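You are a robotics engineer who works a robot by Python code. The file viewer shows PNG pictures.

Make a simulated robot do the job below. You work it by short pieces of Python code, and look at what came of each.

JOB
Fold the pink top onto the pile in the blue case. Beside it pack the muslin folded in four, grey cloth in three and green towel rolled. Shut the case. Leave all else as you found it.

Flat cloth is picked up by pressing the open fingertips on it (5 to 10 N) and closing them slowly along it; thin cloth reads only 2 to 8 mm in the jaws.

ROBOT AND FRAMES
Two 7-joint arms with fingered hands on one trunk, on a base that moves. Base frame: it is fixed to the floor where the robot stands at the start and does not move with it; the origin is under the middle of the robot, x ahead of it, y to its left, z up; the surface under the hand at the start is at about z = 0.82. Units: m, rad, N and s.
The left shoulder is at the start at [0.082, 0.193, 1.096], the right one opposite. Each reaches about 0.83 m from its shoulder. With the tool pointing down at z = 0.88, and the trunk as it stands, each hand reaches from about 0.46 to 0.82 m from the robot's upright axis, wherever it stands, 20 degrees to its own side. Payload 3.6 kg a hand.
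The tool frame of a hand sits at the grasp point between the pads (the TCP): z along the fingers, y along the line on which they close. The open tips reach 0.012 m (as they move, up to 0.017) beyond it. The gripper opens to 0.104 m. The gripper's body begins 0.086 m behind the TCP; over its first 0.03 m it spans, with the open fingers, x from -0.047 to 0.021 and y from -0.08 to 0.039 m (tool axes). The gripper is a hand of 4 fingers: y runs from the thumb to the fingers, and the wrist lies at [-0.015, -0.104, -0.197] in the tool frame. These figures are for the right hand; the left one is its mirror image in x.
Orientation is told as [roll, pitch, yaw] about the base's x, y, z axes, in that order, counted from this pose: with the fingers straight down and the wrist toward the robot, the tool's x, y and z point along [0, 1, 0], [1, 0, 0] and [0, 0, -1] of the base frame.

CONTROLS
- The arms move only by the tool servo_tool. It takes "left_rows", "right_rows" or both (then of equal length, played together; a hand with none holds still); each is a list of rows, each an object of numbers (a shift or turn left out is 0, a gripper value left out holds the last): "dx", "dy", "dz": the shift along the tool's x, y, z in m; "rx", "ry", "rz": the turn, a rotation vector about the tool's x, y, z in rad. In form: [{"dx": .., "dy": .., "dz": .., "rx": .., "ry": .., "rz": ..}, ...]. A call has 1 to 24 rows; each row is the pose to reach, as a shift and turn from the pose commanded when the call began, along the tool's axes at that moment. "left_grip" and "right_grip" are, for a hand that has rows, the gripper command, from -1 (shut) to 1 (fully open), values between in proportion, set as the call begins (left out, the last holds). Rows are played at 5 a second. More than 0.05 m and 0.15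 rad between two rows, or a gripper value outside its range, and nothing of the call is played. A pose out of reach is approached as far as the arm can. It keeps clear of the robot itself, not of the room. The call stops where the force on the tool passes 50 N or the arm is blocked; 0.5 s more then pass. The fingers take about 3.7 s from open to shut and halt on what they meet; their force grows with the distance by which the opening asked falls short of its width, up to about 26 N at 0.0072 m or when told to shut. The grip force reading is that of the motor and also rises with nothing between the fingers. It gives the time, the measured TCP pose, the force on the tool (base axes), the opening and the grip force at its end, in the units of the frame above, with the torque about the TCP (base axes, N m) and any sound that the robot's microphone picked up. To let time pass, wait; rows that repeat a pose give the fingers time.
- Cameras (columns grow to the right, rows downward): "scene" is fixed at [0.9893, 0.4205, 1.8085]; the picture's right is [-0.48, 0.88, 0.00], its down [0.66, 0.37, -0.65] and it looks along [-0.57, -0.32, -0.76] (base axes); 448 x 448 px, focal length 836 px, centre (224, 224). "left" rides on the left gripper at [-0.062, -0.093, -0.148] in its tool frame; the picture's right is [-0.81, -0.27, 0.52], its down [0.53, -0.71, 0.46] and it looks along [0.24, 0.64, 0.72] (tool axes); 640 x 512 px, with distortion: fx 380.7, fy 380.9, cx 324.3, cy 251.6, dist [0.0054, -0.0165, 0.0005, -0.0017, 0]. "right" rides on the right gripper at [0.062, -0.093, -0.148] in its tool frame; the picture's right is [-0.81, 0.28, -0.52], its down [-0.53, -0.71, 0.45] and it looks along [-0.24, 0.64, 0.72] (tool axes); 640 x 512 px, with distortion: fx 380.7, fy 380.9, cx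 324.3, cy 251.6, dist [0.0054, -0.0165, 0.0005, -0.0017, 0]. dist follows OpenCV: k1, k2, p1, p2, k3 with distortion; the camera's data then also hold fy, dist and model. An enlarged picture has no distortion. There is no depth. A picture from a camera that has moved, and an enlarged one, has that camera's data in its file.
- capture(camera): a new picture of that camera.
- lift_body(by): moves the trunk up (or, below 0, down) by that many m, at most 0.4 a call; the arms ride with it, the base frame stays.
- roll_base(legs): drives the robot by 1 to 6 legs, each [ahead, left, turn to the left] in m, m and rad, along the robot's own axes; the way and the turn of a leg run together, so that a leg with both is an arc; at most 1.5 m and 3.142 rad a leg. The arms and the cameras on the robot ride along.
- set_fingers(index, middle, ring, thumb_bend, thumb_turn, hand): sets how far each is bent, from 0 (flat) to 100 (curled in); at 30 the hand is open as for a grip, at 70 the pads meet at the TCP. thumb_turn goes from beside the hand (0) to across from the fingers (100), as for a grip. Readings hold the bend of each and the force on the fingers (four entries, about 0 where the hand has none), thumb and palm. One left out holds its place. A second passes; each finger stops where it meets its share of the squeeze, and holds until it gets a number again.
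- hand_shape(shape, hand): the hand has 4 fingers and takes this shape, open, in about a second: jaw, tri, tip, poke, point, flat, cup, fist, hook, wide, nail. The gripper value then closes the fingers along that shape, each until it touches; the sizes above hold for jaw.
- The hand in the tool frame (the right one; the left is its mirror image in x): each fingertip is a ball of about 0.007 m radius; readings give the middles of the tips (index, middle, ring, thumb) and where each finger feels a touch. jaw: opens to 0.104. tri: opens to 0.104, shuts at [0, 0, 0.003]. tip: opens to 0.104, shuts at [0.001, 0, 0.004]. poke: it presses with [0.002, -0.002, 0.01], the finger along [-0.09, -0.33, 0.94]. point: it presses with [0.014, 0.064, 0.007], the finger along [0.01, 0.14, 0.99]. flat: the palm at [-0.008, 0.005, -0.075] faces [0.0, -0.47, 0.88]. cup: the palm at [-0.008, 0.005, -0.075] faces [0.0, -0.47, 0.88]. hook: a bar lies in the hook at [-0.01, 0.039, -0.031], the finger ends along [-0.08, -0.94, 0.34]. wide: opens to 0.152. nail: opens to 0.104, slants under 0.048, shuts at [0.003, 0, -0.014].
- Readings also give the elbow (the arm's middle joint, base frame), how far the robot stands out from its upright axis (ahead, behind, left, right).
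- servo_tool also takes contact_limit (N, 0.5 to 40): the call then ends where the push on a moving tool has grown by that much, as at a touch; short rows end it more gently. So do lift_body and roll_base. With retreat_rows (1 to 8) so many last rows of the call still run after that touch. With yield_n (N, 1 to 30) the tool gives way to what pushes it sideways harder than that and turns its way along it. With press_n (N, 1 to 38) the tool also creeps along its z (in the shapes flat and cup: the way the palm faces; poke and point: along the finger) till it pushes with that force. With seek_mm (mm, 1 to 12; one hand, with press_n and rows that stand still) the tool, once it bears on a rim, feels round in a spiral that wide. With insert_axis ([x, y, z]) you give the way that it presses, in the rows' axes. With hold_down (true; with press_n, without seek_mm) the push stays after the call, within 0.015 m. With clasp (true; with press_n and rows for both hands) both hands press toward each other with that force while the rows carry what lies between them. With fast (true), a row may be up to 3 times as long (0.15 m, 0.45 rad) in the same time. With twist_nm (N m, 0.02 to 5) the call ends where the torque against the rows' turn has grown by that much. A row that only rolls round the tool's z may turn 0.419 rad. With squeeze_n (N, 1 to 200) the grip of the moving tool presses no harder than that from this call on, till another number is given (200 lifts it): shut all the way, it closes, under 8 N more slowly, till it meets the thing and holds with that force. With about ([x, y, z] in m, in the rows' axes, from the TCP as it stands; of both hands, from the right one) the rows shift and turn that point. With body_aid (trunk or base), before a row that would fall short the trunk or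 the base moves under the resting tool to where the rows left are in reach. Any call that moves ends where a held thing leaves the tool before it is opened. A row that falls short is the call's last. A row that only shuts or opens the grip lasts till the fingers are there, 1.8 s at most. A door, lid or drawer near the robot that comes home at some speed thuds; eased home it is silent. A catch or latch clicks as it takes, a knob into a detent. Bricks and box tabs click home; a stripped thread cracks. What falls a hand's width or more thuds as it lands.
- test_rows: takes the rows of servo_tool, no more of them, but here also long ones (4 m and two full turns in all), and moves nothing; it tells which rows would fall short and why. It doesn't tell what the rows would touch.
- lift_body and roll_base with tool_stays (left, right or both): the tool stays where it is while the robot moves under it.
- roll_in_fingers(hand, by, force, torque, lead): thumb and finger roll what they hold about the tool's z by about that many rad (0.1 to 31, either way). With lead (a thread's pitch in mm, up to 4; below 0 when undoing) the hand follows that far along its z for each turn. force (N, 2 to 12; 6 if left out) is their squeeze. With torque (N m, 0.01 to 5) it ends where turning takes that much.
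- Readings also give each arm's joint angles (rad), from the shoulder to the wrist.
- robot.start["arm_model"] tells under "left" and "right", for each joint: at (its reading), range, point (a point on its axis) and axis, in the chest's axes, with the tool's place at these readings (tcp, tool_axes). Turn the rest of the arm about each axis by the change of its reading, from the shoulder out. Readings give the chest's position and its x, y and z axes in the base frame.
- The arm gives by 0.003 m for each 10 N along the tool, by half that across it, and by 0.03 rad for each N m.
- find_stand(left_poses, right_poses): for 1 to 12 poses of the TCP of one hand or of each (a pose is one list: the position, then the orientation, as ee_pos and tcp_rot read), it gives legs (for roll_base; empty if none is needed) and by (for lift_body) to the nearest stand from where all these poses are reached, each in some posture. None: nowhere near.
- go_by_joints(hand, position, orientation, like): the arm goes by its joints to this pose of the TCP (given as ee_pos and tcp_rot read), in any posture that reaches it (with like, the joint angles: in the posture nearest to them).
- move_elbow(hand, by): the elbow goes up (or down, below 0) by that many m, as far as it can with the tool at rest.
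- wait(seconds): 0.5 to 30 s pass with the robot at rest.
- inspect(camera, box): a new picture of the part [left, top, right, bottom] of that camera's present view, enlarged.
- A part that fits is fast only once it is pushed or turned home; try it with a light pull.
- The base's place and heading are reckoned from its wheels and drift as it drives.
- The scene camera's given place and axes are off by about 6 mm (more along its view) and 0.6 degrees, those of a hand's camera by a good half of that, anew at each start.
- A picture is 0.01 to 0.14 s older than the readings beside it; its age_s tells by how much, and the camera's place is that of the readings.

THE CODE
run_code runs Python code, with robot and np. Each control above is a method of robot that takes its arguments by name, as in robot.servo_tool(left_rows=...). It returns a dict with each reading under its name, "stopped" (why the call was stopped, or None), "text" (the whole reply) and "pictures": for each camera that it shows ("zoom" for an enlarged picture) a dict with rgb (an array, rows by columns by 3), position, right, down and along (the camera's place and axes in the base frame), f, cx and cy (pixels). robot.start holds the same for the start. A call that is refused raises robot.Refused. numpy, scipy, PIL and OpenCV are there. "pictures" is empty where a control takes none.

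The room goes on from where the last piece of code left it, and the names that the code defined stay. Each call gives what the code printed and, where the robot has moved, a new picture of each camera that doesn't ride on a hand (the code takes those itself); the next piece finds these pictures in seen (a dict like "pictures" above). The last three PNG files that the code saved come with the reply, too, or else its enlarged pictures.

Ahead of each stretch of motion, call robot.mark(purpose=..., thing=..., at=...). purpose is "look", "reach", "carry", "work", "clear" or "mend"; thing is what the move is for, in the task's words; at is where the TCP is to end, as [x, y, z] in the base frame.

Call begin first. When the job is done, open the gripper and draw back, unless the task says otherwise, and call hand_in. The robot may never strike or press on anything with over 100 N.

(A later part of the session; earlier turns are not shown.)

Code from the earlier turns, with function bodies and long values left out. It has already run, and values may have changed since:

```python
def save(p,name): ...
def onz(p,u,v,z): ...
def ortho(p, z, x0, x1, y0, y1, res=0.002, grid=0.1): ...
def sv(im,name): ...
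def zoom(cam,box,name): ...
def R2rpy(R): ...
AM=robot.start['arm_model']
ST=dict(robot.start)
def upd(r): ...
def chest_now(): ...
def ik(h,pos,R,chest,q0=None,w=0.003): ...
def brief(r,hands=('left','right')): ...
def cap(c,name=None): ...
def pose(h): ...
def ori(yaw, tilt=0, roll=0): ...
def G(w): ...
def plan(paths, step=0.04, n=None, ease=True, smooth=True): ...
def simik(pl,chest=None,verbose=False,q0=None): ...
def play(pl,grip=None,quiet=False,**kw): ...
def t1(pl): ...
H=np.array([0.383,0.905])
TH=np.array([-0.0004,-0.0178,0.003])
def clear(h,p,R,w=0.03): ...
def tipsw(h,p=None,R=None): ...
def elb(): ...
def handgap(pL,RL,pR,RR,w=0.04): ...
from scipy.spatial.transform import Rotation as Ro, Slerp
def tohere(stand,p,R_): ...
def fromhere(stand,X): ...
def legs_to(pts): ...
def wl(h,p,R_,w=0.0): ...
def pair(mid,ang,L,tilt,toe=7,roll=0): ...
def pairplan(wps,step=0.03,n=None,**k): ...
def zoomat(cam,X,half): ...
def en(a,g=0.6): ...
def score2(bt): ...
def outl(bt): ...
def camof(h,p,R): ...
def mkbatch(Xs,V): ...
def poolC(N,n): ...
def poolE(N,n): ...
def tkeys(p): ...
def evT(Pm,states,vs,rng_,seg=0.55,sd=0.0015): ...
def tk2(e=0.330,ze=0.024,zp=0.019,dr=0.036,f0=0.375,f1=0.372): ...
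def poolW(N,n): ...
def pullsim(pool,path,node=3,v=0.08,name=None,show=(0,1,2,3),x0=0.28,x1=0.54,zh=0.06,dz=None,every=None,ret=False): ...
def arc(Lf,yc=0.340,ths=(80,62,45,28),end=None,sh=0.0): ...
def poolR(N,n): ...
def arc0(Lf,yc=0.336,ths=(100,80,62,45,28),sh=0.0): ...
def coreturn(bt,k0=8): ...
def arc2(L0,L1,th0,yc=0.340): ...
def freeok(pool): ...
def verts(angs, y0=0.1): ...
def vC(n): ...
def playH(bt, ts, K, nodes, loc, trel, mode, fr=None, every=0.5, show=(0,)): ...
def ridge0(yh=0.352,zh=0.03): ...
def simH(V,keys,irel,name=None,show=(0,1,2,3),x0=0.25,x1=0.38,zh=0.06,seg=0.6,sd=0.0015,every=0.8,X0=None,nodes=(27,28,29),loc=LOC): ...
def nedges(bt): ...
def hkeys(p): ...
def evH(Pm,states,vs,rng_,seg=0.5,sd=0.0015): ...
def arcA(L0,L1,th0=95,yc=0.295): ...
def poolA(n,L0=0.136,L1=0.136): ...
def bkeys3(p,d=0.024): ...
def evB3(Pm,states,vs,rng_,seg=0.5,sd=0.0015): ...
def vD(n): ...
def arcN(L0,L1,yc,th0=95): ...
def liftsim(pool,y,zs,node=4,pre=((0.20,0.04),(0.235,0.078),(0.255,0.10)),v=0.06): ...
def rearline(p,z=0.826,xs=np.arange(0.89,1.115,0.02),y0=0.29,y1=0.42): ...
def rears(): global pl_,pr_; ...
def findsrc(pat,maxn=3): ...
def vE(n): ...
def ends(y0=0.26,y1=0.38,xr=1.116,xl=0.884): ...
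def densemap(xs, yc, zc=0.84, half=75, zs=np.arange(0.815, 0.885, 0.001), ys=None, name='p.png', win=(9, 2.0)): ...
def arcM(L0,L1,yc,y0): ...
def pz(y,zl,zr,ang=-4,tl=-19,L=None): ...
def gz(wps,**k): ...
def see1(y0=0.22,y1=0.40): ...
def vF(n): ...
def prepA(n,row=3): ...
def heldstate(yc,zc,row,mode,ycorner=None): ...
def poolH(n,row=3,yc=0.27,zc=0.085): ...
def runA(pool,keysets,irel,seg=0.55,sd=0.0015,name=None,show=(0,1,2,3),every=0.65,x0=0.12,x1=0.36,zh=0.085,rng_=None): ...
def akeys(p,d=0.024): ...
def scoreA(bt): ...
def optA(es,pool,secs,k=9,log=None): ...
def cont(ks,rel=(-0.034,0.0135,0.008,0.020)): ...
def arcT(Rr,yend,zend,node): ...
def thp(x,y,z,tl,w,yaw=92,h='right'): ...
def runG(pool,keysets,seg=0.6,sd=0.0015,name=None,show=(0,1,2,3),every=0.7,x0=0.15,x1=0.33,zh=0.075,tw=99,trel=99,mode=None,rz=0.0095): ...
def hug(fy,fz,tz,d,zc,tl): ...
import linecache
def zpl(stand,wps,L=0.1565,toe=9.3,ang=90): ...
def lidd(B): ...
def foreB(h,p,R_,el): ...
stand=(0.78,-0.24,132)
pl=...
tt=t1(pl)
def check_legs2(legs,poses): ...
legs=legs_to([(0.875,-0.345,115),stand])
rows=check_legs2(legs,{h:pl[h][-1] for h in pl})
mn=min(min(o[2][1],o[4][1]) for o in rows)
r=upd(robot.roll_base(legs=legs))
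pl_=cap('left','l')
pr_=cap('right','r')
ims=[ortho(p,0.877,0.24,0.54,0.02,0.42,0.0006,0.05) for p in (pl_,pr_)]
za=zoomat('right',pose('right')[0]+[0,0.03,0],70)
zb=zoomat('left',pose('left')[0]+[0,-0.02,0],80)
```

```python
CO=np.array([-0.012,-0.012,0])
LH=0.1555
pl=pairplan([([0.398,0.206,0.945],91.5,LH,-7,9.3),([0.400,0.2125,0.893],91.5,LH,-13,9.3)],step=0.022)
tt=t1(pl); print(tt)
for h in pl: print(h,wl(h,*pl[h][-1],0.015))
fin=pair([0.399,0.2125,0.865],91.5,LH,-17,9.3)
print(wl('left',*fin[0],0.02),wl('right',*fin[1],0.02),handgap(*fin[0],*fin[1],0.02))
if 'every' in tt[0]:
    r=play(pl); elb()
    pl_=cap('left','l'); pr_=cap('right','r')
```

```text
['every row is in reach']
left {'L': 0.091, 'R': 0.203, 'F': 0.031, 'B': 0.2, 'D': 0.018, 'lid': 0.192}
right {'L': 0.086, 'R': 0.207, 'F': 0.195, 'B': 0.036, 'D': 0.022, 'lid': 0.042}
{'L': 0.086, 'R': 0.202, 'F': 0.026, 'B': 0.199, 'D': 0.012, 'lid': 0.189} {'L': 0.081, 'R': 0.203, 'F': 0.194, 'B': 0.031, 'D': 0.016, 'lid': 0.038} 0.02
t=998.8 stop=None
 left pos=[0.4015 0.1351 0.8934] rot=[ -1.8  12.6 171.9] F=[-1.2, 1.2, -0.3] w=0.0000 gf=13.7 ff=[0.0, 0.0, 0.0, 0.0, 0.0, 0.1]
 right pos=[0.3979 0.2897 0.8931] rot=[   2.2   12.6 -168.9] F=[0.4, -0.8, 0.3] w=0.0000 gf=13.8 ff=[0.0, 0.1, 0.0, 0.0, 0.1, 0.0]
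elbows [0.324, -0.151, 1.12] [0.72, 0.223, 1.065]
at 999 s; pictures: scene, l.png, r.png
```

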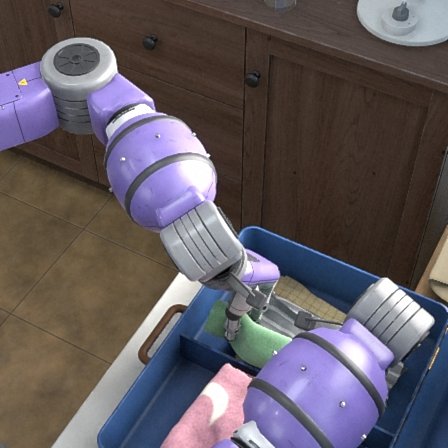

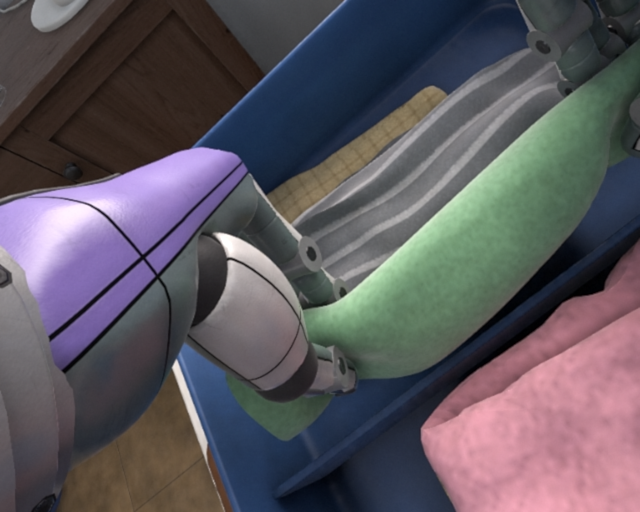

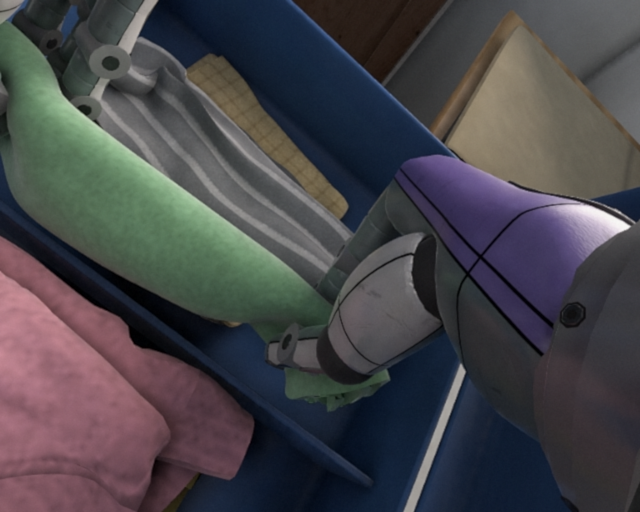

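```python
pl=pairplan([([0.404,0.2125,0.876],91.5,LH,-15,9.3),([0.402,0.2125,0.866],91.5,LH,-17,9.3),([0.399,0.2125,0.858],91.5,LH,-18,9.3)],n=7)
tt=t1(pl); print(tt)
for h in pl: print(h,wl(h,*pl[h][-1],0.02),wl(h,*pl[h][3],0.02))
if 'every' in tt[0]:
    r=play(pl,contact_limit=5); elb()
    pl_=cap('left','l'); pr_=cap('right','r')
    print(np.round(tipsw('left'),3),np.round(tipsw('right'),3))
```

```text
['every row is in reach']
left {'L': 0.086, 'R': 0.201, 'F': 0.025, 'B': 0.199, 'D': 0.012, 'lid': 0.188} {'L': 0.091, 'R': 0.198, 'F': 0.028, 'B': 0.199, 'D': 0.008, 'lid': 0.189}
right {'L': 0.081, 'R': 0.202, 'F': 0.194, 'B': 0.031, 'D': 0.016, 'lid': 0.037} {'L': 0.086, 'R': 0.201, 'F': 0.194, 'B': 0.033, 'D': 0.012, 'lid': 0.039}
t=1000.8 stop=None
 left pos=[0.4013 0.1348 0.8581] rot=[ -3.3  18.  172. ] F=[-1.0, 2.3, -0.1] w=0.0000 gf=13.8 ff=[0.0, 0.1, 0.0, 0.1, 0.0, 0.0]
 right pos=[0.3964 0.2904 0.858 ] rot=[   2.7   17.9 -168.9] F=[0.2, -1.5, 0.6] w=0.0000 gf=14.9 ff=[0.0, 0.0, 0.0, 0.0, 0.1, 0.0]
elbows [0.318, -0.161, 1.094] [0.696, 0.208, 1.058]
[[0.403 0.143 0.856]
 [0.399 0.124 0.851]
 [0.397 0.107 0.857]
 [0.424 0.127 0.862]] [[0.394 0.288 0.853]
 [0.395 0.303 0.853]
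 [0.392 0.317 0.857]
 [0.419 0.284 0.86 ]]
at 1001 s; pictures: scene, l.png, r.png
```

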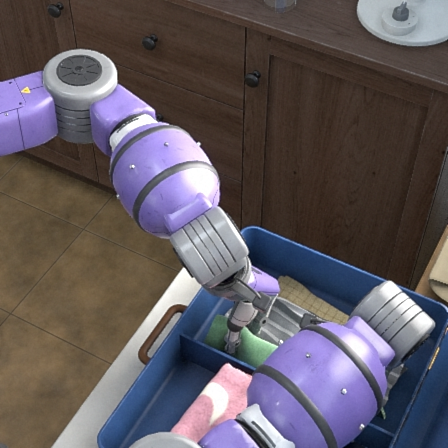

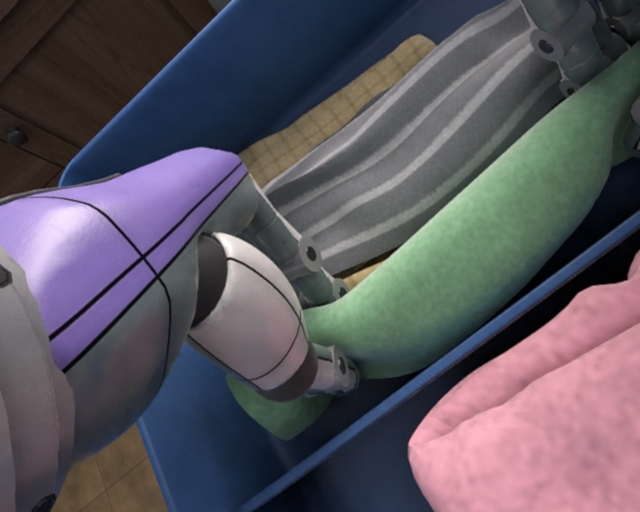

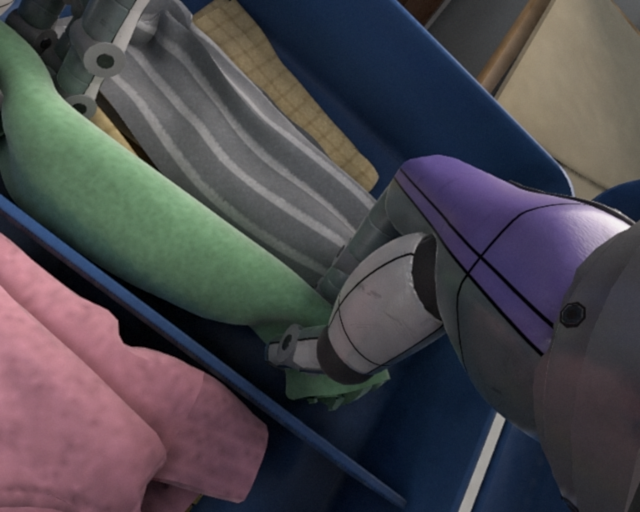

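```python
pl=pairplan([([0.399,0.2125,0.857],91.5,LH,-16,9.3),([0.396,0.2125,0.861],91.5,LH,-11,9.3),([0.393,0.2125,0.867],91.5,LH,-8,9.3)],n=7)
tt=t1(pl); print(tt)
for h in pl: print(h,wl(h,*pl[h][-1],0.046))
print(handgap(*pl['left'][-1],*pl['right'][-1],0.046))
if 'every' in tt[0]:
    robot.mark(purpose='clear',thing='green towel',at=[0.395,0.135,0.95])
    r=play(pl,grip={'left':G(0.046),'right':G(0.046)},squeeze_n=200); elb()
    pl_=cap('left','l'); pr_=cap('right','r')
    print(np.round(tipsw('left'),3),np.round(tipsw('right'),3))
```

```text
['every row is in reach']
left {'L': 0.077, 'R': 0.18, 'F': 0.029, 'B': 0.197, 'D': 0.004, 'lid': 0.186}
right {'L': 0.072, 'R': 0.181, 'F': 0.193, 'B': 0.034, 'D': 0.008, 'lid': 0.036}
0.02
t=1002.6 stop=None
 left pos=[0.3956 0.1344 0.8672] rot=[ -1.3   7.9 171.9] F=[-0.4, 0.1, 0.0] w=0.0462 gf=0.1 ff=[0.1, 0.0, 0.0, 0.0, 0.0, 0.0]
 right pos=[0.3912 0.2907 0.8675] rot=[   1.4    7.7 -169. ] F=[0.0, 1.0, 0.3] w=0.0475 gf=0.1 ff=[0.0, 0.1, 0.0, 0.0, 0.0, 0.1]
elbows [0.327, -0.146, 1.11] [0.732, 0.225, 1.042]
[[0.368 0.144 0.859]
 [0.365 0.128 0.859]
 [0.361 0.111 0.863]
 [0.427 0.13  0.868]] [[0.364 0.279 0.859]
 [0.36  0.296 0.86 ]
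 [0.357 0.311 0.864]
 [0.423 0.297 0.869]]
at 1003 s; pictures: scene, l.png, r.png
```

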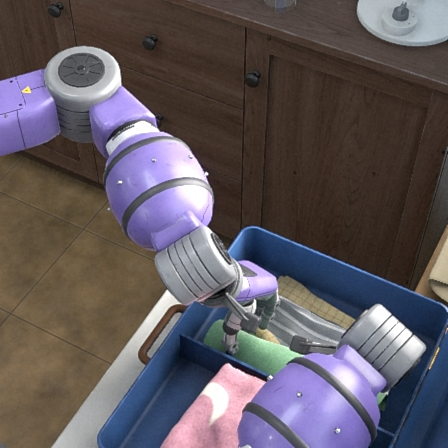

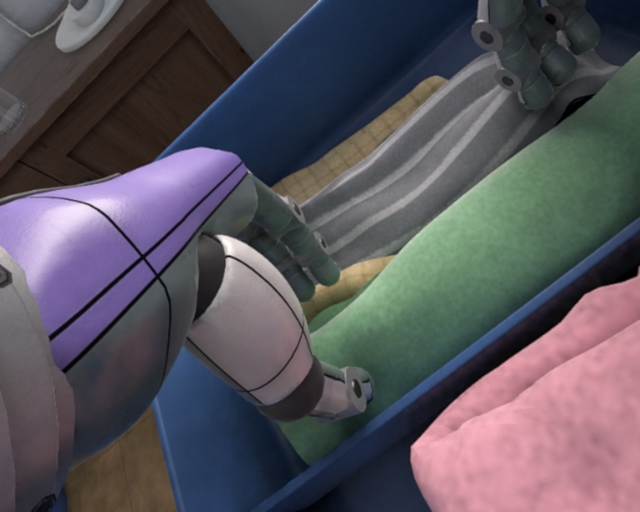

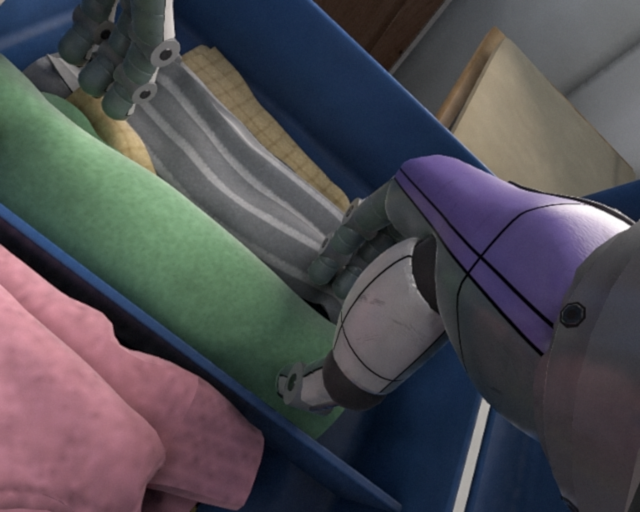

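```python
pl=pairplan([([0.391,0.2115,0.905],91.5,LH,-6,9.3),([0.392,0.205,0.975],91.5,LH,-8,9.3)],step=0.028)
tt=t1(pl); print(tt)
for h in pl: print(h,wl(h,*pl[h][-1],0.046))
if 'every' in tt[0]:
    r=play(pl); elb()
    pl_=cap('left','l'); pr_=cap('right','r')
    ims=[ortho(p,0.85,0.24,0.50,0.04,0.38,0.0005,0.05) for p in (pl_,pr_)]
    sv(np.hstack([en(i,0.7) for i in ims]),'o.png')
```

```text
['every row is in reach']
left {'L': 0.114, 'R': 0.212, 'F': 0.066, 'B': 0.223, 'D': 0.086, 'lid': 0.212}
right {'L': 0.11, 'R': 0.216, 'F': 0.204, 'B': 0.078, 'D': 0.087, 'lid': 0.062}
t=1004.2 stop=None
 left pos=[0.3936 0.1273 0.9746] rot=[ -1.3   7.6 172.4] F=[-0.3, -0.1, -0.1] w=0.0462 gf=0.1 ff=[0.0, 0.1, 0.1, 0.0, 0.0, 0.0]
 right pos=[0.39   0.2826 0.9748] rot=[   1.5    8.2 -169. ] F=[-0.5, 1.1, 0.4] w=0.0473 gf=0.1 ff=[0.0, 0.1, 0.1, 0.1, 0.1, 0.1]
elbows [0.331, -0.157, 1.178] [0.722, 0.227, 1.099]
at 1004 s; pictures: scene, l.png, r.png, o.png
```

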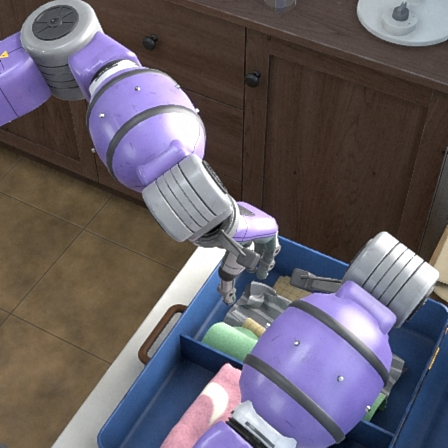

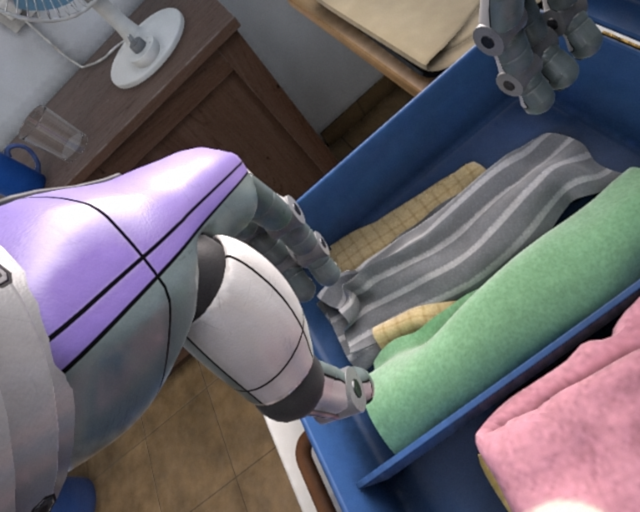

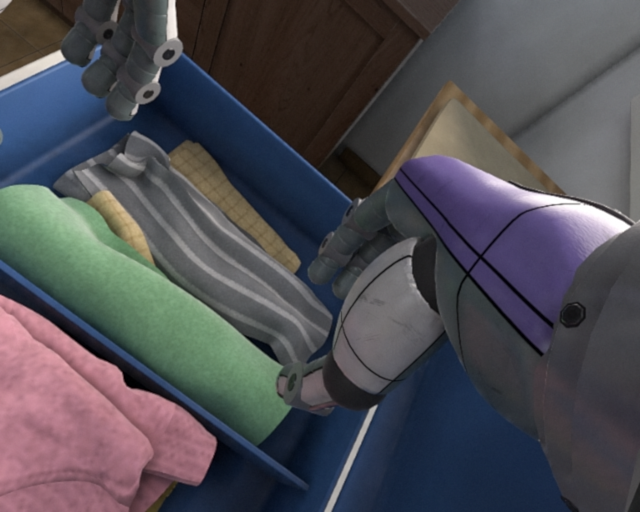

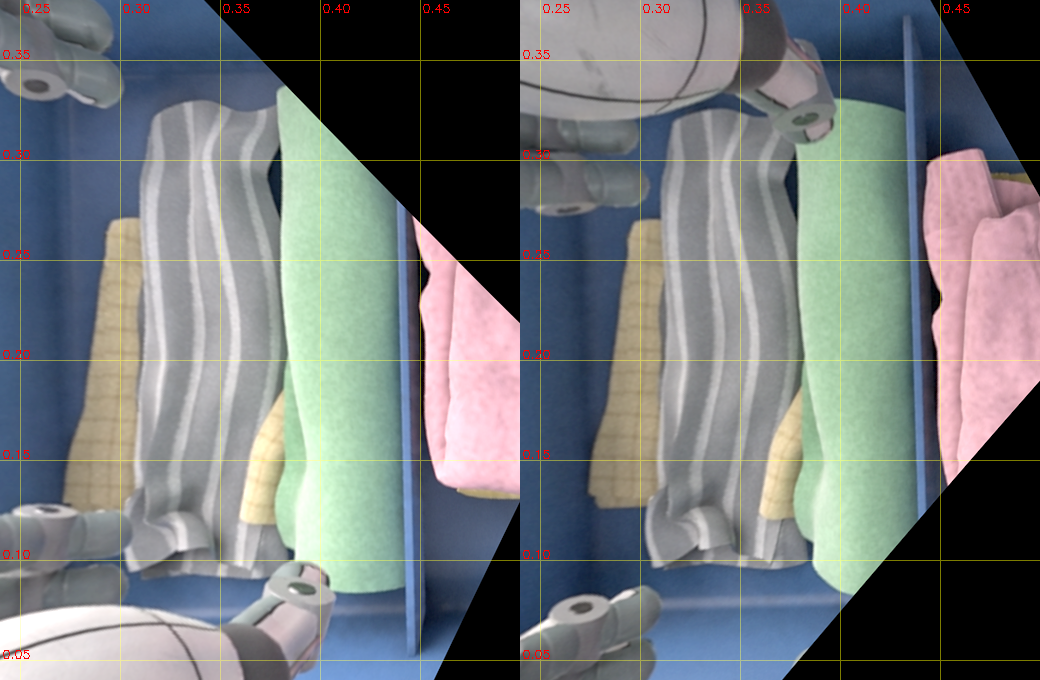

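```python
za=zoomat('left',[0.378,0.14,0.855],48); save(za,'a.png')
zb=zoomat('right',[0.378,0.14,0.855],48); save(zb,'b.png')
s_=zoom('scene',[195,275,285,365],'s')
sv(en(za['rgb'],0.7),'a.png'); sv(en(zb['rgb'],0.7),'b.png')
```

```text
at 1004 s; pictures: s.png, a.png, b.png
```

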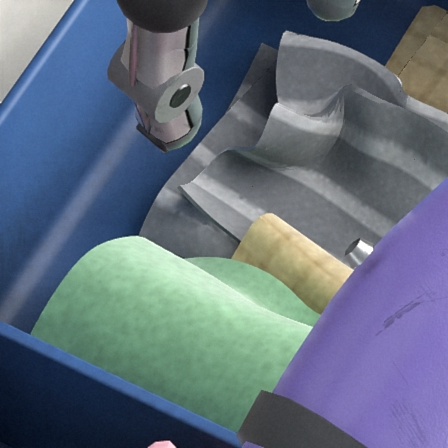

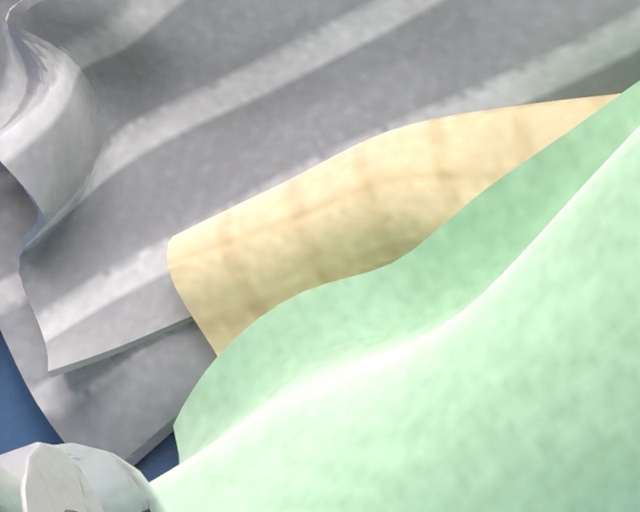

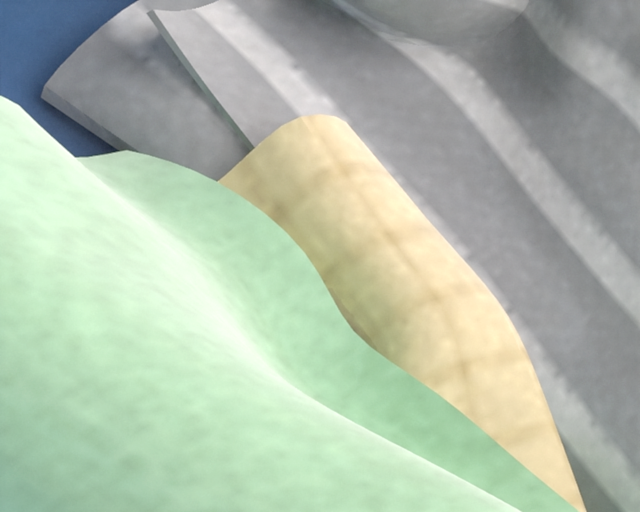

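```python
import re
ks=sorted([int(k[4:]) for k in linecache.cache if re.fullmatch(r'code\d+',k)])
def lidp(ph,al,yaw=92.5,CO_=None,rot=1.5,rad=None):
    CO_=CO if CO_ is None else CO_
    rad=np.interp(ph,[0,80,92,102,115],[0.3235,0.325,0.3245,0.323,0.322]) if rad is None else rad
    c0=np.array([0.455,0.225,0]); Zr=Ro.from_euler('z',np.radians(rot)).as_matrix()
    t=np.array([0.456,H[0]-rad*np.cos(np.radians(ph)),H[1]+rad*np.sin(np.radians(ph))])
    t=Zr@(t-c0)+c0+CO_; R_=ori(yaw,al)
    return t-R_@TH,R_
alf=lambda ph: np.interp(ph,[0,8,45,80,93,100],[86,84,55,38,35,40])
phs=[100,93,85,75,65,55,45,35,25,15,8,2,0]
def arcplan(stand,yaw,alf=alf):
    pre=[([0.42,0.12,1.06],ori(140,5)),([0.44,0.2,1.19],ori(yaw+15,15)),([0.44,0.35,1.26],ori(yaw,32))]
    W=[(np.array(p),R_) for p,R_ in pre]+[lidp(ph,alf(ph),yaw) for ph in phs]
    if stand is None: return W
    return [tohere(stand,p,R_) for p,R_ in W]
pR0,RR0=pose('right')
park=(np.array([0.86,0.2,1.06]),ori(140,0))
for yaw in [92.5,102,112]:
    W=arcplan(None,yaw)
    Wr=[(np.array([0.5,0.27,1.02]),ori(180,0)),(np.array([0.7,0.23,1.05]),ori(160,0))]+[park]*(len(W)-2)
    print(yaw,t1({'left':W,'right':Wr}))
    simik({'left':W})
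```

```text
92.5 ['left hand would fall short: row 4 (row 4: joint 2 at its end (1 is at the shoulder); short by 0.02 m and 0.035 rad; another posture of the arm reaches the last pose; with body_aid the robot looks for a place from which the rows are in reach)']
left max err 0.010 at 3/16 q end [ 0.84  0.91 -1.09  2.11 -2.08 -0.81  2.65] elbow [ 0.37 -0.43  0.9 ]
102 ['left hand would fall short: row 4, 11, 12, 13, 14, 15 (row 4: joint 2 at its end (1 is at the shoulder); short by 0.01 m and 0.017 rad; another posture of the arm reaches the last pose; with body_aid the robot looks for a place from which the rows are in reach)']
left max err 0.022 at 11/16 q end [ 1.42  0.89 -1.84  2.16 -1.68 -1.3   2.24] elbow [ 0.31 -0.36  0.95]
112 ["left hand would fall short: row 4, 11, 12, 13, 14, 15, 16 (row 4: the arm would meet the robot's body; short by 0.016 m and 0.017 rad; another posture of the arm reaches the last pose; with body_aid the robot looks for a place from which the rows are in reach)"]
left max err 0.030 at 11/16 q end [ 1.77  0.64 -2.31  2.18 -1.43 -1.8   2.02] elbow [ 0.3  -0.27  0.99]
at 1004 s; pictures: scene
```

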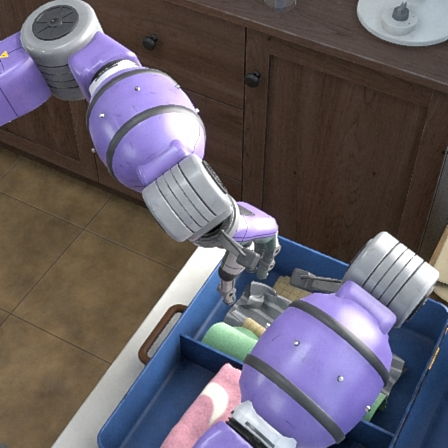

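```python
def margins(W,h='left',q0=None):
    lo,hi=np.array(AM[h]['range']).T; q=q0; out=[]
    for p,R_ in W:
        q,e,er,el=ik(h,p,R_,chest_now(),q); m=np.minimum(q-lo,hi-q); out.append((e+0.1*er,m.min(),int(m.argmin()),q,el))
    return out
def rel(stand,a,l,z,yaw,tilt):
    sx,sy,sh=stand; c,s=np.cos(np.radians(sh)),np.sin(np.radians(sh))
    return np.array([sx+c*a-s*l,sy+s*a+c*l,z]),ori(sh+yaw,tilt)
bx,by,bh=ST['robot x, y, heading']; here=(bx,by,np.degrees(bh))
for stand in [(0.78,-0.28,115),(0.78,-0.29,105),(0.78,-0.29,95),(0.72,-0.29,105),(0.72,-0.30,95),(0.84,-0.29,105),(0.867,-0.318,94),(0.80,-0.26,100)]:
    W=[tohere(stand,np.array([0.50,0.10,1.10]),ori(100,5)),tohere(stand,np.array([0.45,0.22,1.2]),ori(95,18)),tohere(stand,np.array([0.44,0.35,1.26]),ori(92.5,32))]+[tohere(stand,*lidp(ph,alf(ph))) for ph in phs]
    Wr=[rel(here,0.5,-0.1,1.03,20,0)]+[rel(here,0.42,-0.25,1.05,0,0)]*(len(W)-1)
    mg=margins(W)
    print(stand,[x[:90] for x in t1({'left':W,'right':Wr})],'err %.3f'%max(m[0] for m in mg),'margins',[(round(m[1],2),m[2]+1) for m in mg[::3]],'elbow end',np.round(fromhere(stand,mg[-1][4])[0],2))
```

```text
(0.78, -0.28, 115) ['left hand would fall short: row 11, 12, 13, 14, 15, 16 (row 11: joint 4 at its end (1 is a'] err 0.031 margins [(np.float64(0.34), 4), (np.float64(0.53), 1), (np.float64(0.54), 1), (np.float64(0.08), 4), (np.float64(0.03), 4), (np.float64(0.32), 4)] elbow end [ 0.28 -0.33  1.  ]
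(0.78, -0.29, 105) ['left hand would fall short: row 11, 12, 13, 14, 15, 16 (row 11: joint 4 at its end (1 is a'] err 0.042 margins [(np.float64(0.26), 4), (np.float64(0.53), 1), (np.float64(0.51), 1), (np.float64(0.03), 4), (np.float64(0.03), 4), (np.float64(0.17), 3)] elbow end [ 0.27 -0.25  1.04]
(0.78, -0.29, 95) ['left hand would fall short: row 10, 11, 12, 13, 14, 15, 16 (row 10: joint 4 at its end (1 '] err 0.066 margins [(np.float64(0.16), 4), (np.float64(0.51), 1), (np.float64(0.46), 1), (np.float64(0.03), 4), (np.float64(0.03), 4), (np.float64(0.03), 2)] elbow end [ 0.41 -0.46  0.98]
(0.72, -0.29, 105) ['left hand would fall short: row 10, 11, 12, 13, 14, 15, 16 (row 10: joint 4 at its end (1 '] err 0.074 margins [(np.float64(0.23), 4), (np.float64(0.51), 1), (np.float64(0.48), 1), (np.float64(0.03), 4), (np.float64(0.03), 4), (np.float64(0.21), 4)] elbow end [ 0.22 -0.22  1.  ]
(0.72, -0.3, 95) ['left hand would fall short: row 10, 11, 12, 13, 14, 15, 16 (row 10: joint 4 at its end (1 '] err 0.083 margins [(np.float64(0.15), 4), (np.float64(0.5), 1), (np.float64(0.45), 1), (np.float64(0.03), 4), (np.float64(0.03), 4), (np.float64(0.04), 6)] elbow end [ 0.23 -0.16  1.03]
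(0.84, -0.29, 105) ['left hand would fall short: row 12 (row 12: joint 4 at its end (1 is at the shoulder); sho'] err 0.008 margins [(np.float64(0.33), 4), (np.float64(0.54), 1), (np.float64(0.53), 1), (np.float64(0.14), 4), (np.float64(0.03), 3), (np.float64(0.03), 3)] elbow end [ 0.32 -0.28  1.07]
(0.867, -0.318, 94) ['left hand would fall short: row 15, 16 (row 15: joint 2, 3 at its end (1 is at the shoulde'] err 0.035 margins [(np.float64(0.35), 1), (np.float64(0.52), 1), (np.float64(0.49), 1), (np.float64(0.22), 4), (np.float64(0.03), 2), (np.float64(0.03), 2)] elbow end [ 0.49 -0.45  0.93]
(0.8, -0.26, 100) ['left hand would fall short: row 10, 11, 12, 13, 14, 15, 16 (row 10: joint 4 at its end (1 '] err 0.062 margins [(np.float64(0.14), 4), (np.float64(0.52), 1), (np.float64(0.48), 1), (np.float64(0.03), 4), (np.float64(0.03), 3), (np.float64(0.03), 2)] elbow end [ 0.45 -0.46  0.98]
at 1004 s; pictures: scene
```

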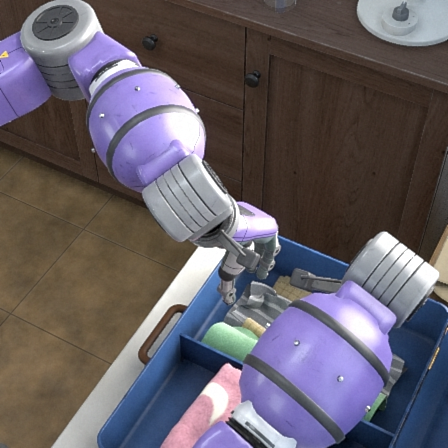

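```python
alf2=lambda ph: np.interp(ph,[0,8,45,80,93,100],[80,78,53,38,35,38])
res=[]
for sx in [0.76,0.82,0.88]:
  for sy in [-0.30,-0.34,-0.38]:
    for sh in [105,115,125]:
        stand=(sx,sy,sh)
        W=[tohere(stand,np.array([0.48,0.10,1.10]),ori(sh,5)),tohere(stand,np.array([0.45,0.22,1.2]),ori(98,18)),tohere(stand,np.array([0.44,0.35,1.26]),ori(92.5,32))]+[tohere(stand,*lidp(ph,alf2(ph))) for ph in phs]
        mg=margins(W)
        res.append((min(m[1] for m in mg),max(m[0] for m in mg),stand,[(round(float(m[1]),2),m[2]+1) for m in mg[3::3]]))
for r_ in sorted(res,key=lambda x:-x[0])[:12]: print(round(r_[0],2),round(r_[1],3),r_[2],r_[3])
```

```text
0.16 0.057 (0.88, -0.3, 125) [(0.16, 4), (0.62, 1), (0.5, 4), (0.33, 4), (0.56, 4)]
0.16 0.059 (0.88, -0.34, 115) [(0.16, 4), (0.61, 1), (0.5, 4), (0.33, 4), (0.56, 4)]
0.16 0.027 (0.88, -0.3, 115) [(0.16, 4), (0.6, 1), (0.38, 4), (0.24, 4), (0.26, 7)]
0.16 0.031 (0.88, -0.34, 105) [(0.16, 4), (0.58, 1), (0.4, 4), (0.26, 4), (0.27, 7)]
0.16 0.062 (0.88, -0.38, 105) [(0.16, 4), (0.61, 1), (0.52, 4), (0.34, 4), (0.28, 7)]
0.16 0.127 (0.88, -0.38, 125) [(0.16, 4), (0.16, 4), (0.78, 4), (0.54, 4), (0.76, 4)]
0.13 0.045 (0.82, -0.38, 105) [(0.16, 4), (0.56, 1), (0.38, 4), (0.19, 4), (0.44, 4)]
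0.13 0.064 (0.76, -0.38, 115) [(0.16, 4), (0.6, 1), (0.4, 4), (0.18, 4), (0.42, 4)]
0.12 0.04 (0.82, -0.3, 125) [(0.16, 4), (0.59, 1), (0.36, 4), (0.18, 4), (0.42, 4)]
0.12 0.042 (0.82, -0.34, 115) [(0.16, 4), (0.58, 1), (0.36, 4), (0.18, 4), (0.42, 4)]
0.08 0.062 (0.76, -0.34, 125) [(0.08, 2), (0.59, 2), (0.39, 4), (0.17, 4), (0.42, 4)]
0.03 0.01 (0.82, -0.3, 115) [(0.17, 4), (0.57, 1), (0.23, 4), (0.09, 4), (0.35, 4)]
at 1004 s; pictures: none, as the robot has not moved
```

```python
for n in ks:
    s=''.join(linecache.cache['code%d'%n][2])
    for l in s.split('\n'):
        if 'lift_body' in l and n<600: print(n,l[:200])
print(ST['chest position'],ST['chest axes'],ST['trunk travel left (down, up)'])
def PL(p,R_): return [float(x) for x in list(p)+list(R2rpy(R_))]
alf3=lambda ph: np.interp(ph,[0,8,45,80,100],[80,78,50,26,18])
L_=[PL(*lidp(ph,alf3(ph))) for ph in [100,85,60,40,20,0]]
print(robot.find_stand(left_poses=L_)['text'])
L_=[PL(*lidp(ph,alf3(ph))) for ph in [100,85]]
print(robot.find_stand(left_poses=L_)['text'])
```

```text
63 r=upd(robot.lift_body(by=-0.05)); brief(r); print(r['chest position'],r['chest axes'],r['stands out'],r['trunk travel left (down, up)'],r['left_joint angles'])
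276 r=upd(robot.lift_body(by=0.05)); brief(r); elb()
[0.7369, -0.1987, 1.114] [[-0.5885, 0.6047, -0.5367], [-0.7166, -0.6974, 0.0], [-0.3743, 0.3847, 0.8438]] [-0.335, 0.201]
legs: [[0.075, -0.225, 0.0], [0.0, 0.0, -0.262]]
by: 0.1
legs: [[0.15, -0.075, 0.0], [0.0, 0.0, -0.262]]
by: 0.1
at 1004 s; pictures: scene
```

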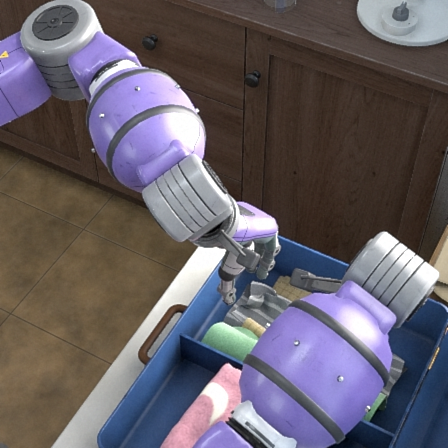

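```python
phs2=[100,92,84,75,65,55,45,35,25,16,8,3,0]
def arcW(yt,yb,at,ab):
    return [lidp(ph,np.interp(ph,[0,8,45,80,100],[ab,ab-2,0.45*ab+0.55*at+3,at+3,at]),np.interp(ph,[0,40,85,100],[yb,yb,yt,yt])) for ph in phs2]
res=[]
for stand in [(0.86,-0.26,95),(0.86,-0.26,105),(0.90,-0.26,100),(0.90,-0.26,110),(0.90,-0.24,118),(0.86,-0.24,118),(0.94,-0.25,112),(0.84,-0.23,125),(0.88,-0.23,128)]:
    for yt,yb in [(105,92),(105,82)]:
        W=[tohere(stand,np.array([0.55,0.12,1.10]),ori(stand[2]+10,5)),tohere(stand,np.array([0.47,0.24,1.22]),ori(yt+3,18)),tohere(stand,np.array([0.44,0.36,1.27]),ori(yt,26))]+[tohere(stand,*w_) for w_ in arcW(yt,yb,28,75)]
        mg=margins(W)
        print(stand,yt,yb,'err top %.3f low %.3f'%(max(m[0] for m in mg[:7]),max(m[0] for m in mg[7:])),[(round(float(m[1]),2),m[2]+1) for m in mg[3::2]])
```

```text
(0.86, -0.26, 95) 105 92 err top 0.000 low 0.012 [(0.41, 1), (0.37, 1), (0.39, 1), (0.09, 4), (0.03, 4), (0.04, 2), (0.03, 2)]
(0.86, -0.26, 95) 105 82 err top 0.000 low 0.055 [(0.41, 1), (0.37, 1), (0.39, 1), (0.2, 4), (0.03, 2), (0.03, 2), (0.03, 2)]
(0.86, -0.26, 105) 105 92 err top 0.000 low 0.031 [(0.43, 1), (0.41, 1), (0.46, 1), (0.14, 4), (0.03, 4), (0.03, 2), (0.03, 2)]
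(0.86, -0.26, 105) 105 82 err top 0.000 low 0.000 [(0.43, 1), (0.41, 1), (0.48, 1), (0.24, 4), (0.12, 4), (0.12, 3), (0.03, 3)]
(0.9, -0.26, 100) 105 92 err top 0.000 low 0.000 [(0.43, 1), (0.4, 1), (0.45, 1), (0.23, 4), (0.11, 4), (0.12, 2), (0.03, 3)]
(0.9, -0.26, 100) 105 82 err top 0.000 low 0.026 [(0.43, 1), (0.4, 1), (0.46, 1), (0.34, 4), (0.03, 1), (0.03, 2), (0.03, 1)]
(0.9, -0.26, 110) 105 92 err top 0.007 low 0.001 [(0.17, 4), (0.44, 1), (0.53, 1), (0.29, 4), (0.06, 1), (0.03, 3), (0.03, 3)]
(0.9, -0.26, 110) 105 82 err top 0.007 low 0.044 [(0.17, 4), (0.44, 1), (0.54, 1), (0.4, 4), (0.03, 1), (0.03, 1), (0.03, 1)]
(0.9, -0.24, 118) 105 92 err top 0.013 low 0.000 [(0.17, 4), (0.45, 1), (0.56, 1), (0.31, 4), (0.15, 4), (0.12, 7), (0.15, 7)]
(0.9, -0.24, 118) 105 82 err top 0.013 low 0.001 [(0.17, 4), (0.45, 1), (0.57, 1), (0.42, 4), (0.29, 4), (0.43, 4), (0.55, 4)]
(0.86, -0.24, 118) 105 92 err top 0.003 low 0.002 [(0.19, 4), (0.44, 1), (0.54, 1), (0.2, 4), (0.03, 4), (0.18, 4), (0.3, 7)]
(0.86, -0.24, 118) 105 82 err top 0.003 low 0.006 [(0.19, 4), (0.44, 1), (0.56, 1), (0.3, 4), (0.03, 7), (0.03, 7), (0.03, 7)]
(0.94, -0.25, 112) 105 92 err top 0.018 low 0.000 [(0.16, 4), (0.45, 1), (0.55, 1), (0.41, 4), (0.14, 1), (0.03, 3), (0.03, 3)]
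(0.94, -0.25, 112) 105 82 err top 0.018 low 0.054 [(0.16, 4), (0.45, 1), (0.57, 1), (0.53, 4), (0.03, 1), (0.03, 1), (0.03, 1)]
(0.84, -0.23, 125) 105 92 err top 0.010 low 0.006 [(0.17, 4), (0.44, 1), (0.55, 1), (0.19, 4), (0.03, 4), (0.16, 4), (0.29, 4)]
(0.84, -0.23, 125) 105 82 err top 0.010 low 0.001 [(0.17, 4), (0.44, 1), (0.57, 1), (0.29, 4), (0.12, 4), (0.03, 7), (0.03, 7)]
(0.88, -0.23, 128) 105 92 err top 0.027 low 0.000 [(0.16, 4), (0.46, 1), (0.59, 1), (0.34, 4), (0.15, 4), (0.29, 4), (0.42, 4)]
(0.88, -0.23, 128) 105 82 err top 0.027 low 0.000 [(0.16, 4), (0.46, 1), (0.6, 1), (0.44, 4), (0.29, 4), (0.42, 4), (0.54, 4)]
at 1004 s; pictures: none, as the robot has not moved
```

```python
phs2=[100,94,88,82,75,68,61,54,47,40,33,26,19,12,6,2,0]
for stand in [(0.88,-0.24,118),(0.88,-0.23,114),(0.89,-0.25,108),(0.90,-0.26,100),(0.86,-0.22,122),(0.88,-0.22,122)]:
    for yt,yb,at,ab in [(103,92,28,72),(103,86,28,72),(100,90,22,65)]:
        W=[tohere(stand,np.array([0.55,0.12,1.10]),ori(stand[2]+10,5)),tohere(stand,np.array([0.47,0.24,1.22]),ori(yt+3,18)),tohere(stand,np.array([0.44,0.36,1.27]),ori(yt,at-2))]+[tohere(stand,*w_) for w_ in arcW(yt,yb,at,ab)]
        Wr=[rel(here,0.55,-0.1,1.03,25,0)]+[rel(here,0.47,-0.25,1.05,0,0)]*(len(W)-1)
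        print(stand,yt,yb,at,ab,[x[:170] for x in t1({'left':W,'right':Wr})])
```

```text
(0.88, -0.24, 118) 103 92 28 72 ['left hand would fall short: row 4 (row 4: the arm is stretched; short by 0.022 m and 0.017 rad; another posture of the arm reaches the last pose; with body_aid the robot ']
(0.88, -0.24, 118) 103 86 28 72 ['left hand would fall short: row 4 (row 4: the arm is stretched; short by 0.022 m and 0.017 rad; another posture of the arm reaches the last pose; with body_aid the robot ']
(0.88, -0.24, 118) 100 90 22 65 ['left hand would fall short: row 4, 5, 6, 7, 8, 9, 10, 11, 12, 13, 14, 15, 16, 17, 18, 19, 20 (row 4: the arm is stretched; short by 0.074 m and 0.035 rad; another posture']
(0.88, -0.23, 114) 103 92 28 72 ['left hand would fall short: row 18 (row 18: joint 1, 3 at its end (1 is at the shoulder); short by 0.035 m and 0.052 rad; another posture of the arm reaches the last pose']
(0.88, -0.23, 114) 103 86 28 72 ['every row is in reach']
(0.88, -0.23, 114) 100 90 22 65 ['left hand would fall short: row 4 (row 4: the arm is stretched; short by 0.03 m and 0.017 rad; another posture of the arm reaches the last pose; with body_aid the robot l']
(0.89, -0.25, 108) 103 92 28 72 ['left hand would fall short: row 19, 20 (row 19: joint 1, 2, 3 at its end (1 is at the shoulder); short by 0.015 m and 0.017 rad; another posture of the arm reaches the la']
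(0.89, -0.25, 108) 103 86 28 72 ['every row is in reach']
(0.89, -0.25, 108) 100 90 22 65 ['left hand would fall short: row 4 (row 4: the arm is stretched; short by 0.034 m and 0.017 rad; another posture of the arm reaches the last pose; with body_aid the robot ']
(0.9, -0.26, 100) 103 92 28 72 ['every row is in reach']
(0.9, -0.26, 100) 103 86 28 72 ['left hand would fall short: row 18, 19, 20 (row 18: joint 2, 5 at its end (1 is at the shoulder); short by 0.022 m and 0.035 rad; another posture of the arm reaches the l']
(0.9, -0.26, 100) 100 90 22 65 ['left hand would fall short: row 4 (row 4: the arm is stretched; short by 0.017 m and 0.0 rad; another posture of the arm reaches the last pose; with body_aid the robot lo']
(0.86, -0.22, 122) 103 92 28 72 ["left hand would fall short: row 1 (row 1: the arm would meet the robot's body; short by 0.004 m and 0.017 rad; another posture of the arm reaches the last pose; with body"]
(0.86, -0.22, 122) 103 86 28 72 ["left hand would fall short: row 1 (row 1: the arm would meet the robot's body; short by 0.004 m and 0.017 rad; another posture of the arm reaches the last pose; with body"]
(0.86, -0.22, 122) 100 90 22 65 ["left hand would fall short: row 1, 4 (row 1: the arm would meet the robot's body; short by 0.004 m and 0.017 rad; another posture of the arm reaches the last pose; with b"]
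(0.88, -0.22, 122) 103 92 28 72 ['left hand would fall short: row 4 (row 4: the arm is stretched; short by 0.015 m and 0.0 rad; another posture of the arm reaches the last pose; with body_aid the robot lo']
(0.88, -0.22, 122) 103 86 28 72 ['left hand would fall short: row 4 (row 4: the arm is stretched; short by 0.015 m and 0.0 rad; another posture of the arm reaches the last pose; with body_aid the robot lo']
(0.88, -0.22, 122) 100 90 22 65 ['left hand would fall short: row 4, 5 (row 4: the arm is stretched; short by 0.064 m and 0.017 rad; another posture of the arm reaches the last pose; with body_aid the rob']
at 1004 s; pictures: scene
```

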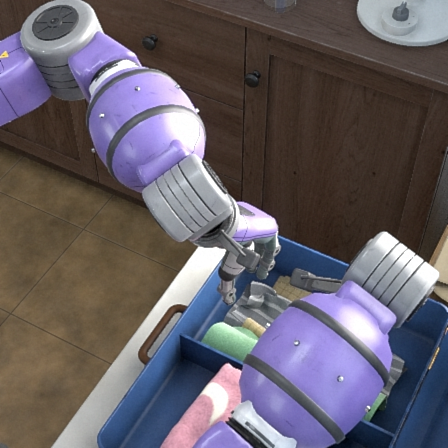

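```python
def fulltest(stand,yt,yb,at,ab):
    W=[tohere(stand,np.array([0.55,0.14,1.10]),ori(stand[2]+15,5)),tohere(stand,np.array([0.47,0.25,1.22]),ori(yt+3,18)),tohere(stand,np.array([0.44,0.36,1.27]),ori(yt,at-2))]+[tohere(stand,*w_) for w_ in arcW(yt,yb,at,ab)]
    Wr=[rel(here,0.55,-0.15,1.03,25,0)]+[rel(here,0.47,-0.25,1.05,0,0)]*(len(W)-1)
    t=t1({'left':W,'right':Wr})[0]
    return 'OK' if 'every' in t else re.sub(r'.*fall short: ','',t).split('(')[0].strip()[:22]
for yb,ab in [(88,72),(88,60),(95,60),(80,62),(102,62),(92,50)]:
    print(yb,ab,[fulltest(st,103,yb,30,ab) for st in [(0.88,-0.24,108),(0.895,-0.24,108),(0.865,-0.24,108),(0.88,-0.225,108),(0.88,-0.255,108),(0.88,-0.24,112),(0.88,-0.24,104)]])
```

```text
88 72 ['OK', 'OK', 'row 19, 20', 'OK', 'OK', 'OK', 'OK']
88 60 ['OK', 'OK', 'OK', 'OK', 'OK', 'OK', 'OK']
95 60 ['OK', 'OK', 'row 15, 16, 17, 18, 19', 'row 15, 16, 17', 'row 20', 'row 19', 'row 15, 16']
80 62 ['OK', 'OK', 'OK', 'OK', 'OK', 'row 19, 20', 'OK']
102 62 ['row 14, 15, 16, 17, 18', 'row 15, 16, 17, 18', 'row 14, 15, 16, 17, 18', 'row 14, 15, 16, 17, 18', 'row 14, 15, 16, 17, 18', 'row 14, 15, 16, 17, 18', 'row 14, 15, 16, 17, 18']
92 50 ['OK', 'OK', 'row 16, 17', 'OK', 'OK', 'OK', 'OK']
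at 1004 s; pictures: scene
```

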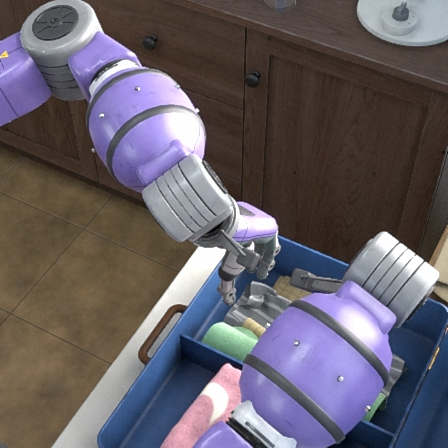

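```python
stand=(0.885,-0.235,106)
eL=rel(here,0.48,0.16,1.09,14,6); eR=rel(here,0.47,-0.22,1.04,10,0)
pl=plan({'left':[eL],'right':[eR]},step=0.04)
tt=t1(pl); print(tt,len(pl['left']))
print(min(clear('right',p-CO,R_,0.046)[1] for p,R_ in pl['right']),min(handgap(*a,*b,0.046) for a,b in zip(pl['left'],pl['right'])))
legs=legs_to([stand]); rows=check_legs2(legs,{'left':eL,'right':eR}); mn=min(min(o[2][1],o[4][1]) for o in rows); print(legs,'min lid',mn,rows[-1])
if 'every' in tt[0] and mn>0.05:
    robot.mark(purpose='reach',thing='the lid of the blue case',at=[0.44,0.44,1.225])
    r=play(pl,grip={'left':G(0.038)}); elb()
    pr0=cap('right','a'); pl0=cap('left')
    r=upd(robot.roll_base(legs=legs)); print(ST['robot x, y, heading'],r['stopped']); elb(); brief(r)
    pl_=cap('left','l'); pr_=cap('right','r')
```

```text
['every row is in reach'] 8
0.071 0.029
[[-0.04429604605910087, -0.09527473378387574, -0.49095099288601096]] min lid 0.082 [array([  0.89,  -0.23, 106.  ]), array([0.599, 0.182, 1.09 ]), array([0.172, 0.18 ]), array([0.967, 0.277, 1.04 ]), array([0.328, 0.301])]
t=1006.3 stop=None
 left pos=[ 0.3317 -0.0115  1.0896] rot=[ -0.4  -5.9 147.7] F=[-0.7, -0.1, -0.1] w=0.0363 gf=0.1 ff=[0.0, 0.0, 0.0, 0.1, 0.1, 0.0]
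 right pos=[0.612 0.246 1.04 ] rot=[  0.   -0.2 144. ] F=[-0.5, 0.9, 0.5] w=0.0473 gf=0.1 ff=[0.1, 0.1, 0.0, 0.0, 0.1, 0.0]
elbows [0.292, -0.337, 1.206] [0.96, 0.246, 1.107]
[0.885, -0.2374, 1.837] None
elbows [0.409, -0.08, 1.207] [1.274, 0.109, 1.107]
t=1007.9 stop=None
 left pos=[0.6024 0.1856 1.0902] rot=[  0.   -5.8 119.1] F=[0.2, 0.0, 0.1] w=0.0363 gf=0.0 ff=[0.1, 0.0, 0.1, 0.1, 0.1, 0.0]
 right pos=[0.971  0.2765 1.0396] rot=[  0.2  -0.2 115.5] F=[0.4, 0.3, 0.5] w=0.0473 gf=0.1 ff=[0.1, 0.0, 0.0, 0.1, 0.0, 0.0]
at 1008 s; pictures: scene, a.png, l.png, r.png
```

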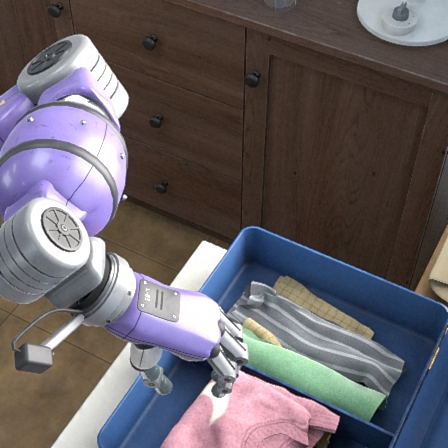

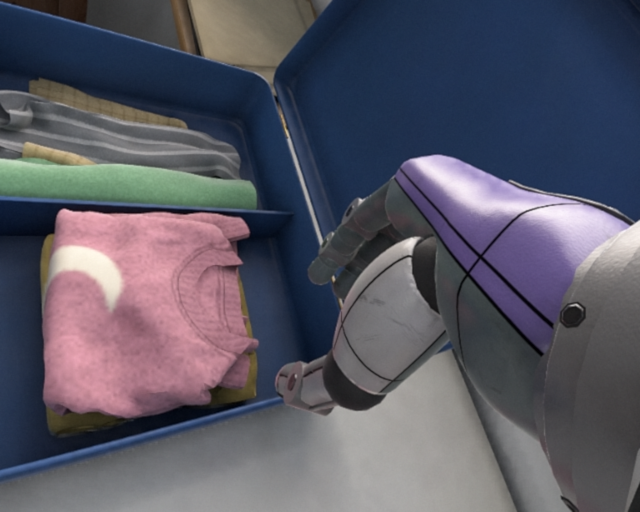

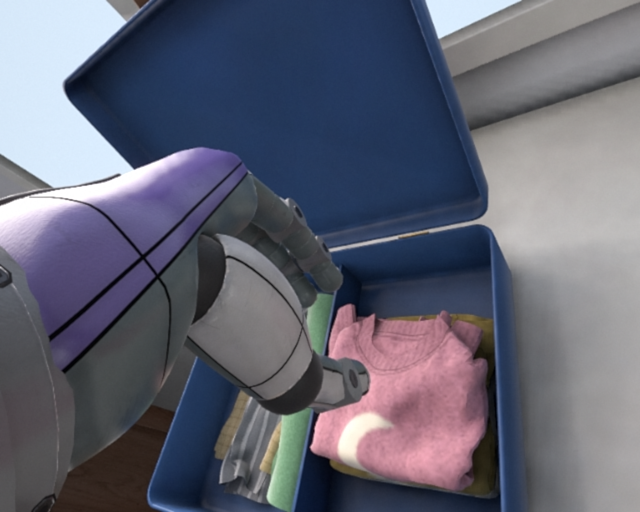

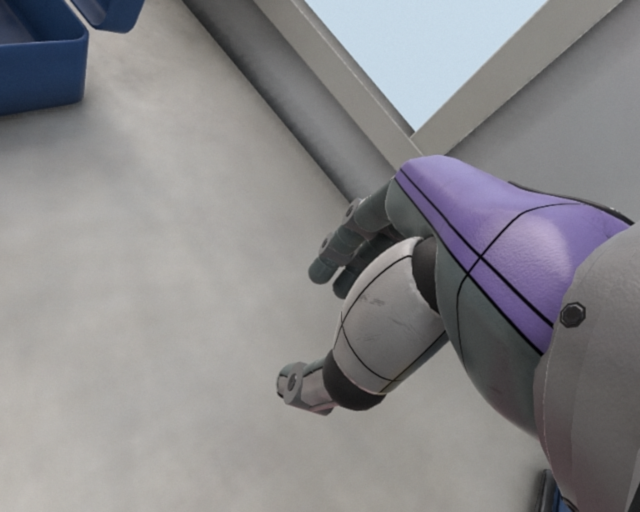

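```python
s_=zoom('scene',[215,265,425,448],'s')
sv(en(ortho(pl_,0.904,0.22,0.70,0.03,0.45,0.0005,0.05),0.7),'o.png')
za=zoom('left',[370,170,530,298],'a'); sv(en(za['rgb'],0.7),'a.png')
plA=pl_
```

```text
at 1008 s; pictures: s.png, o.png, a.png
```

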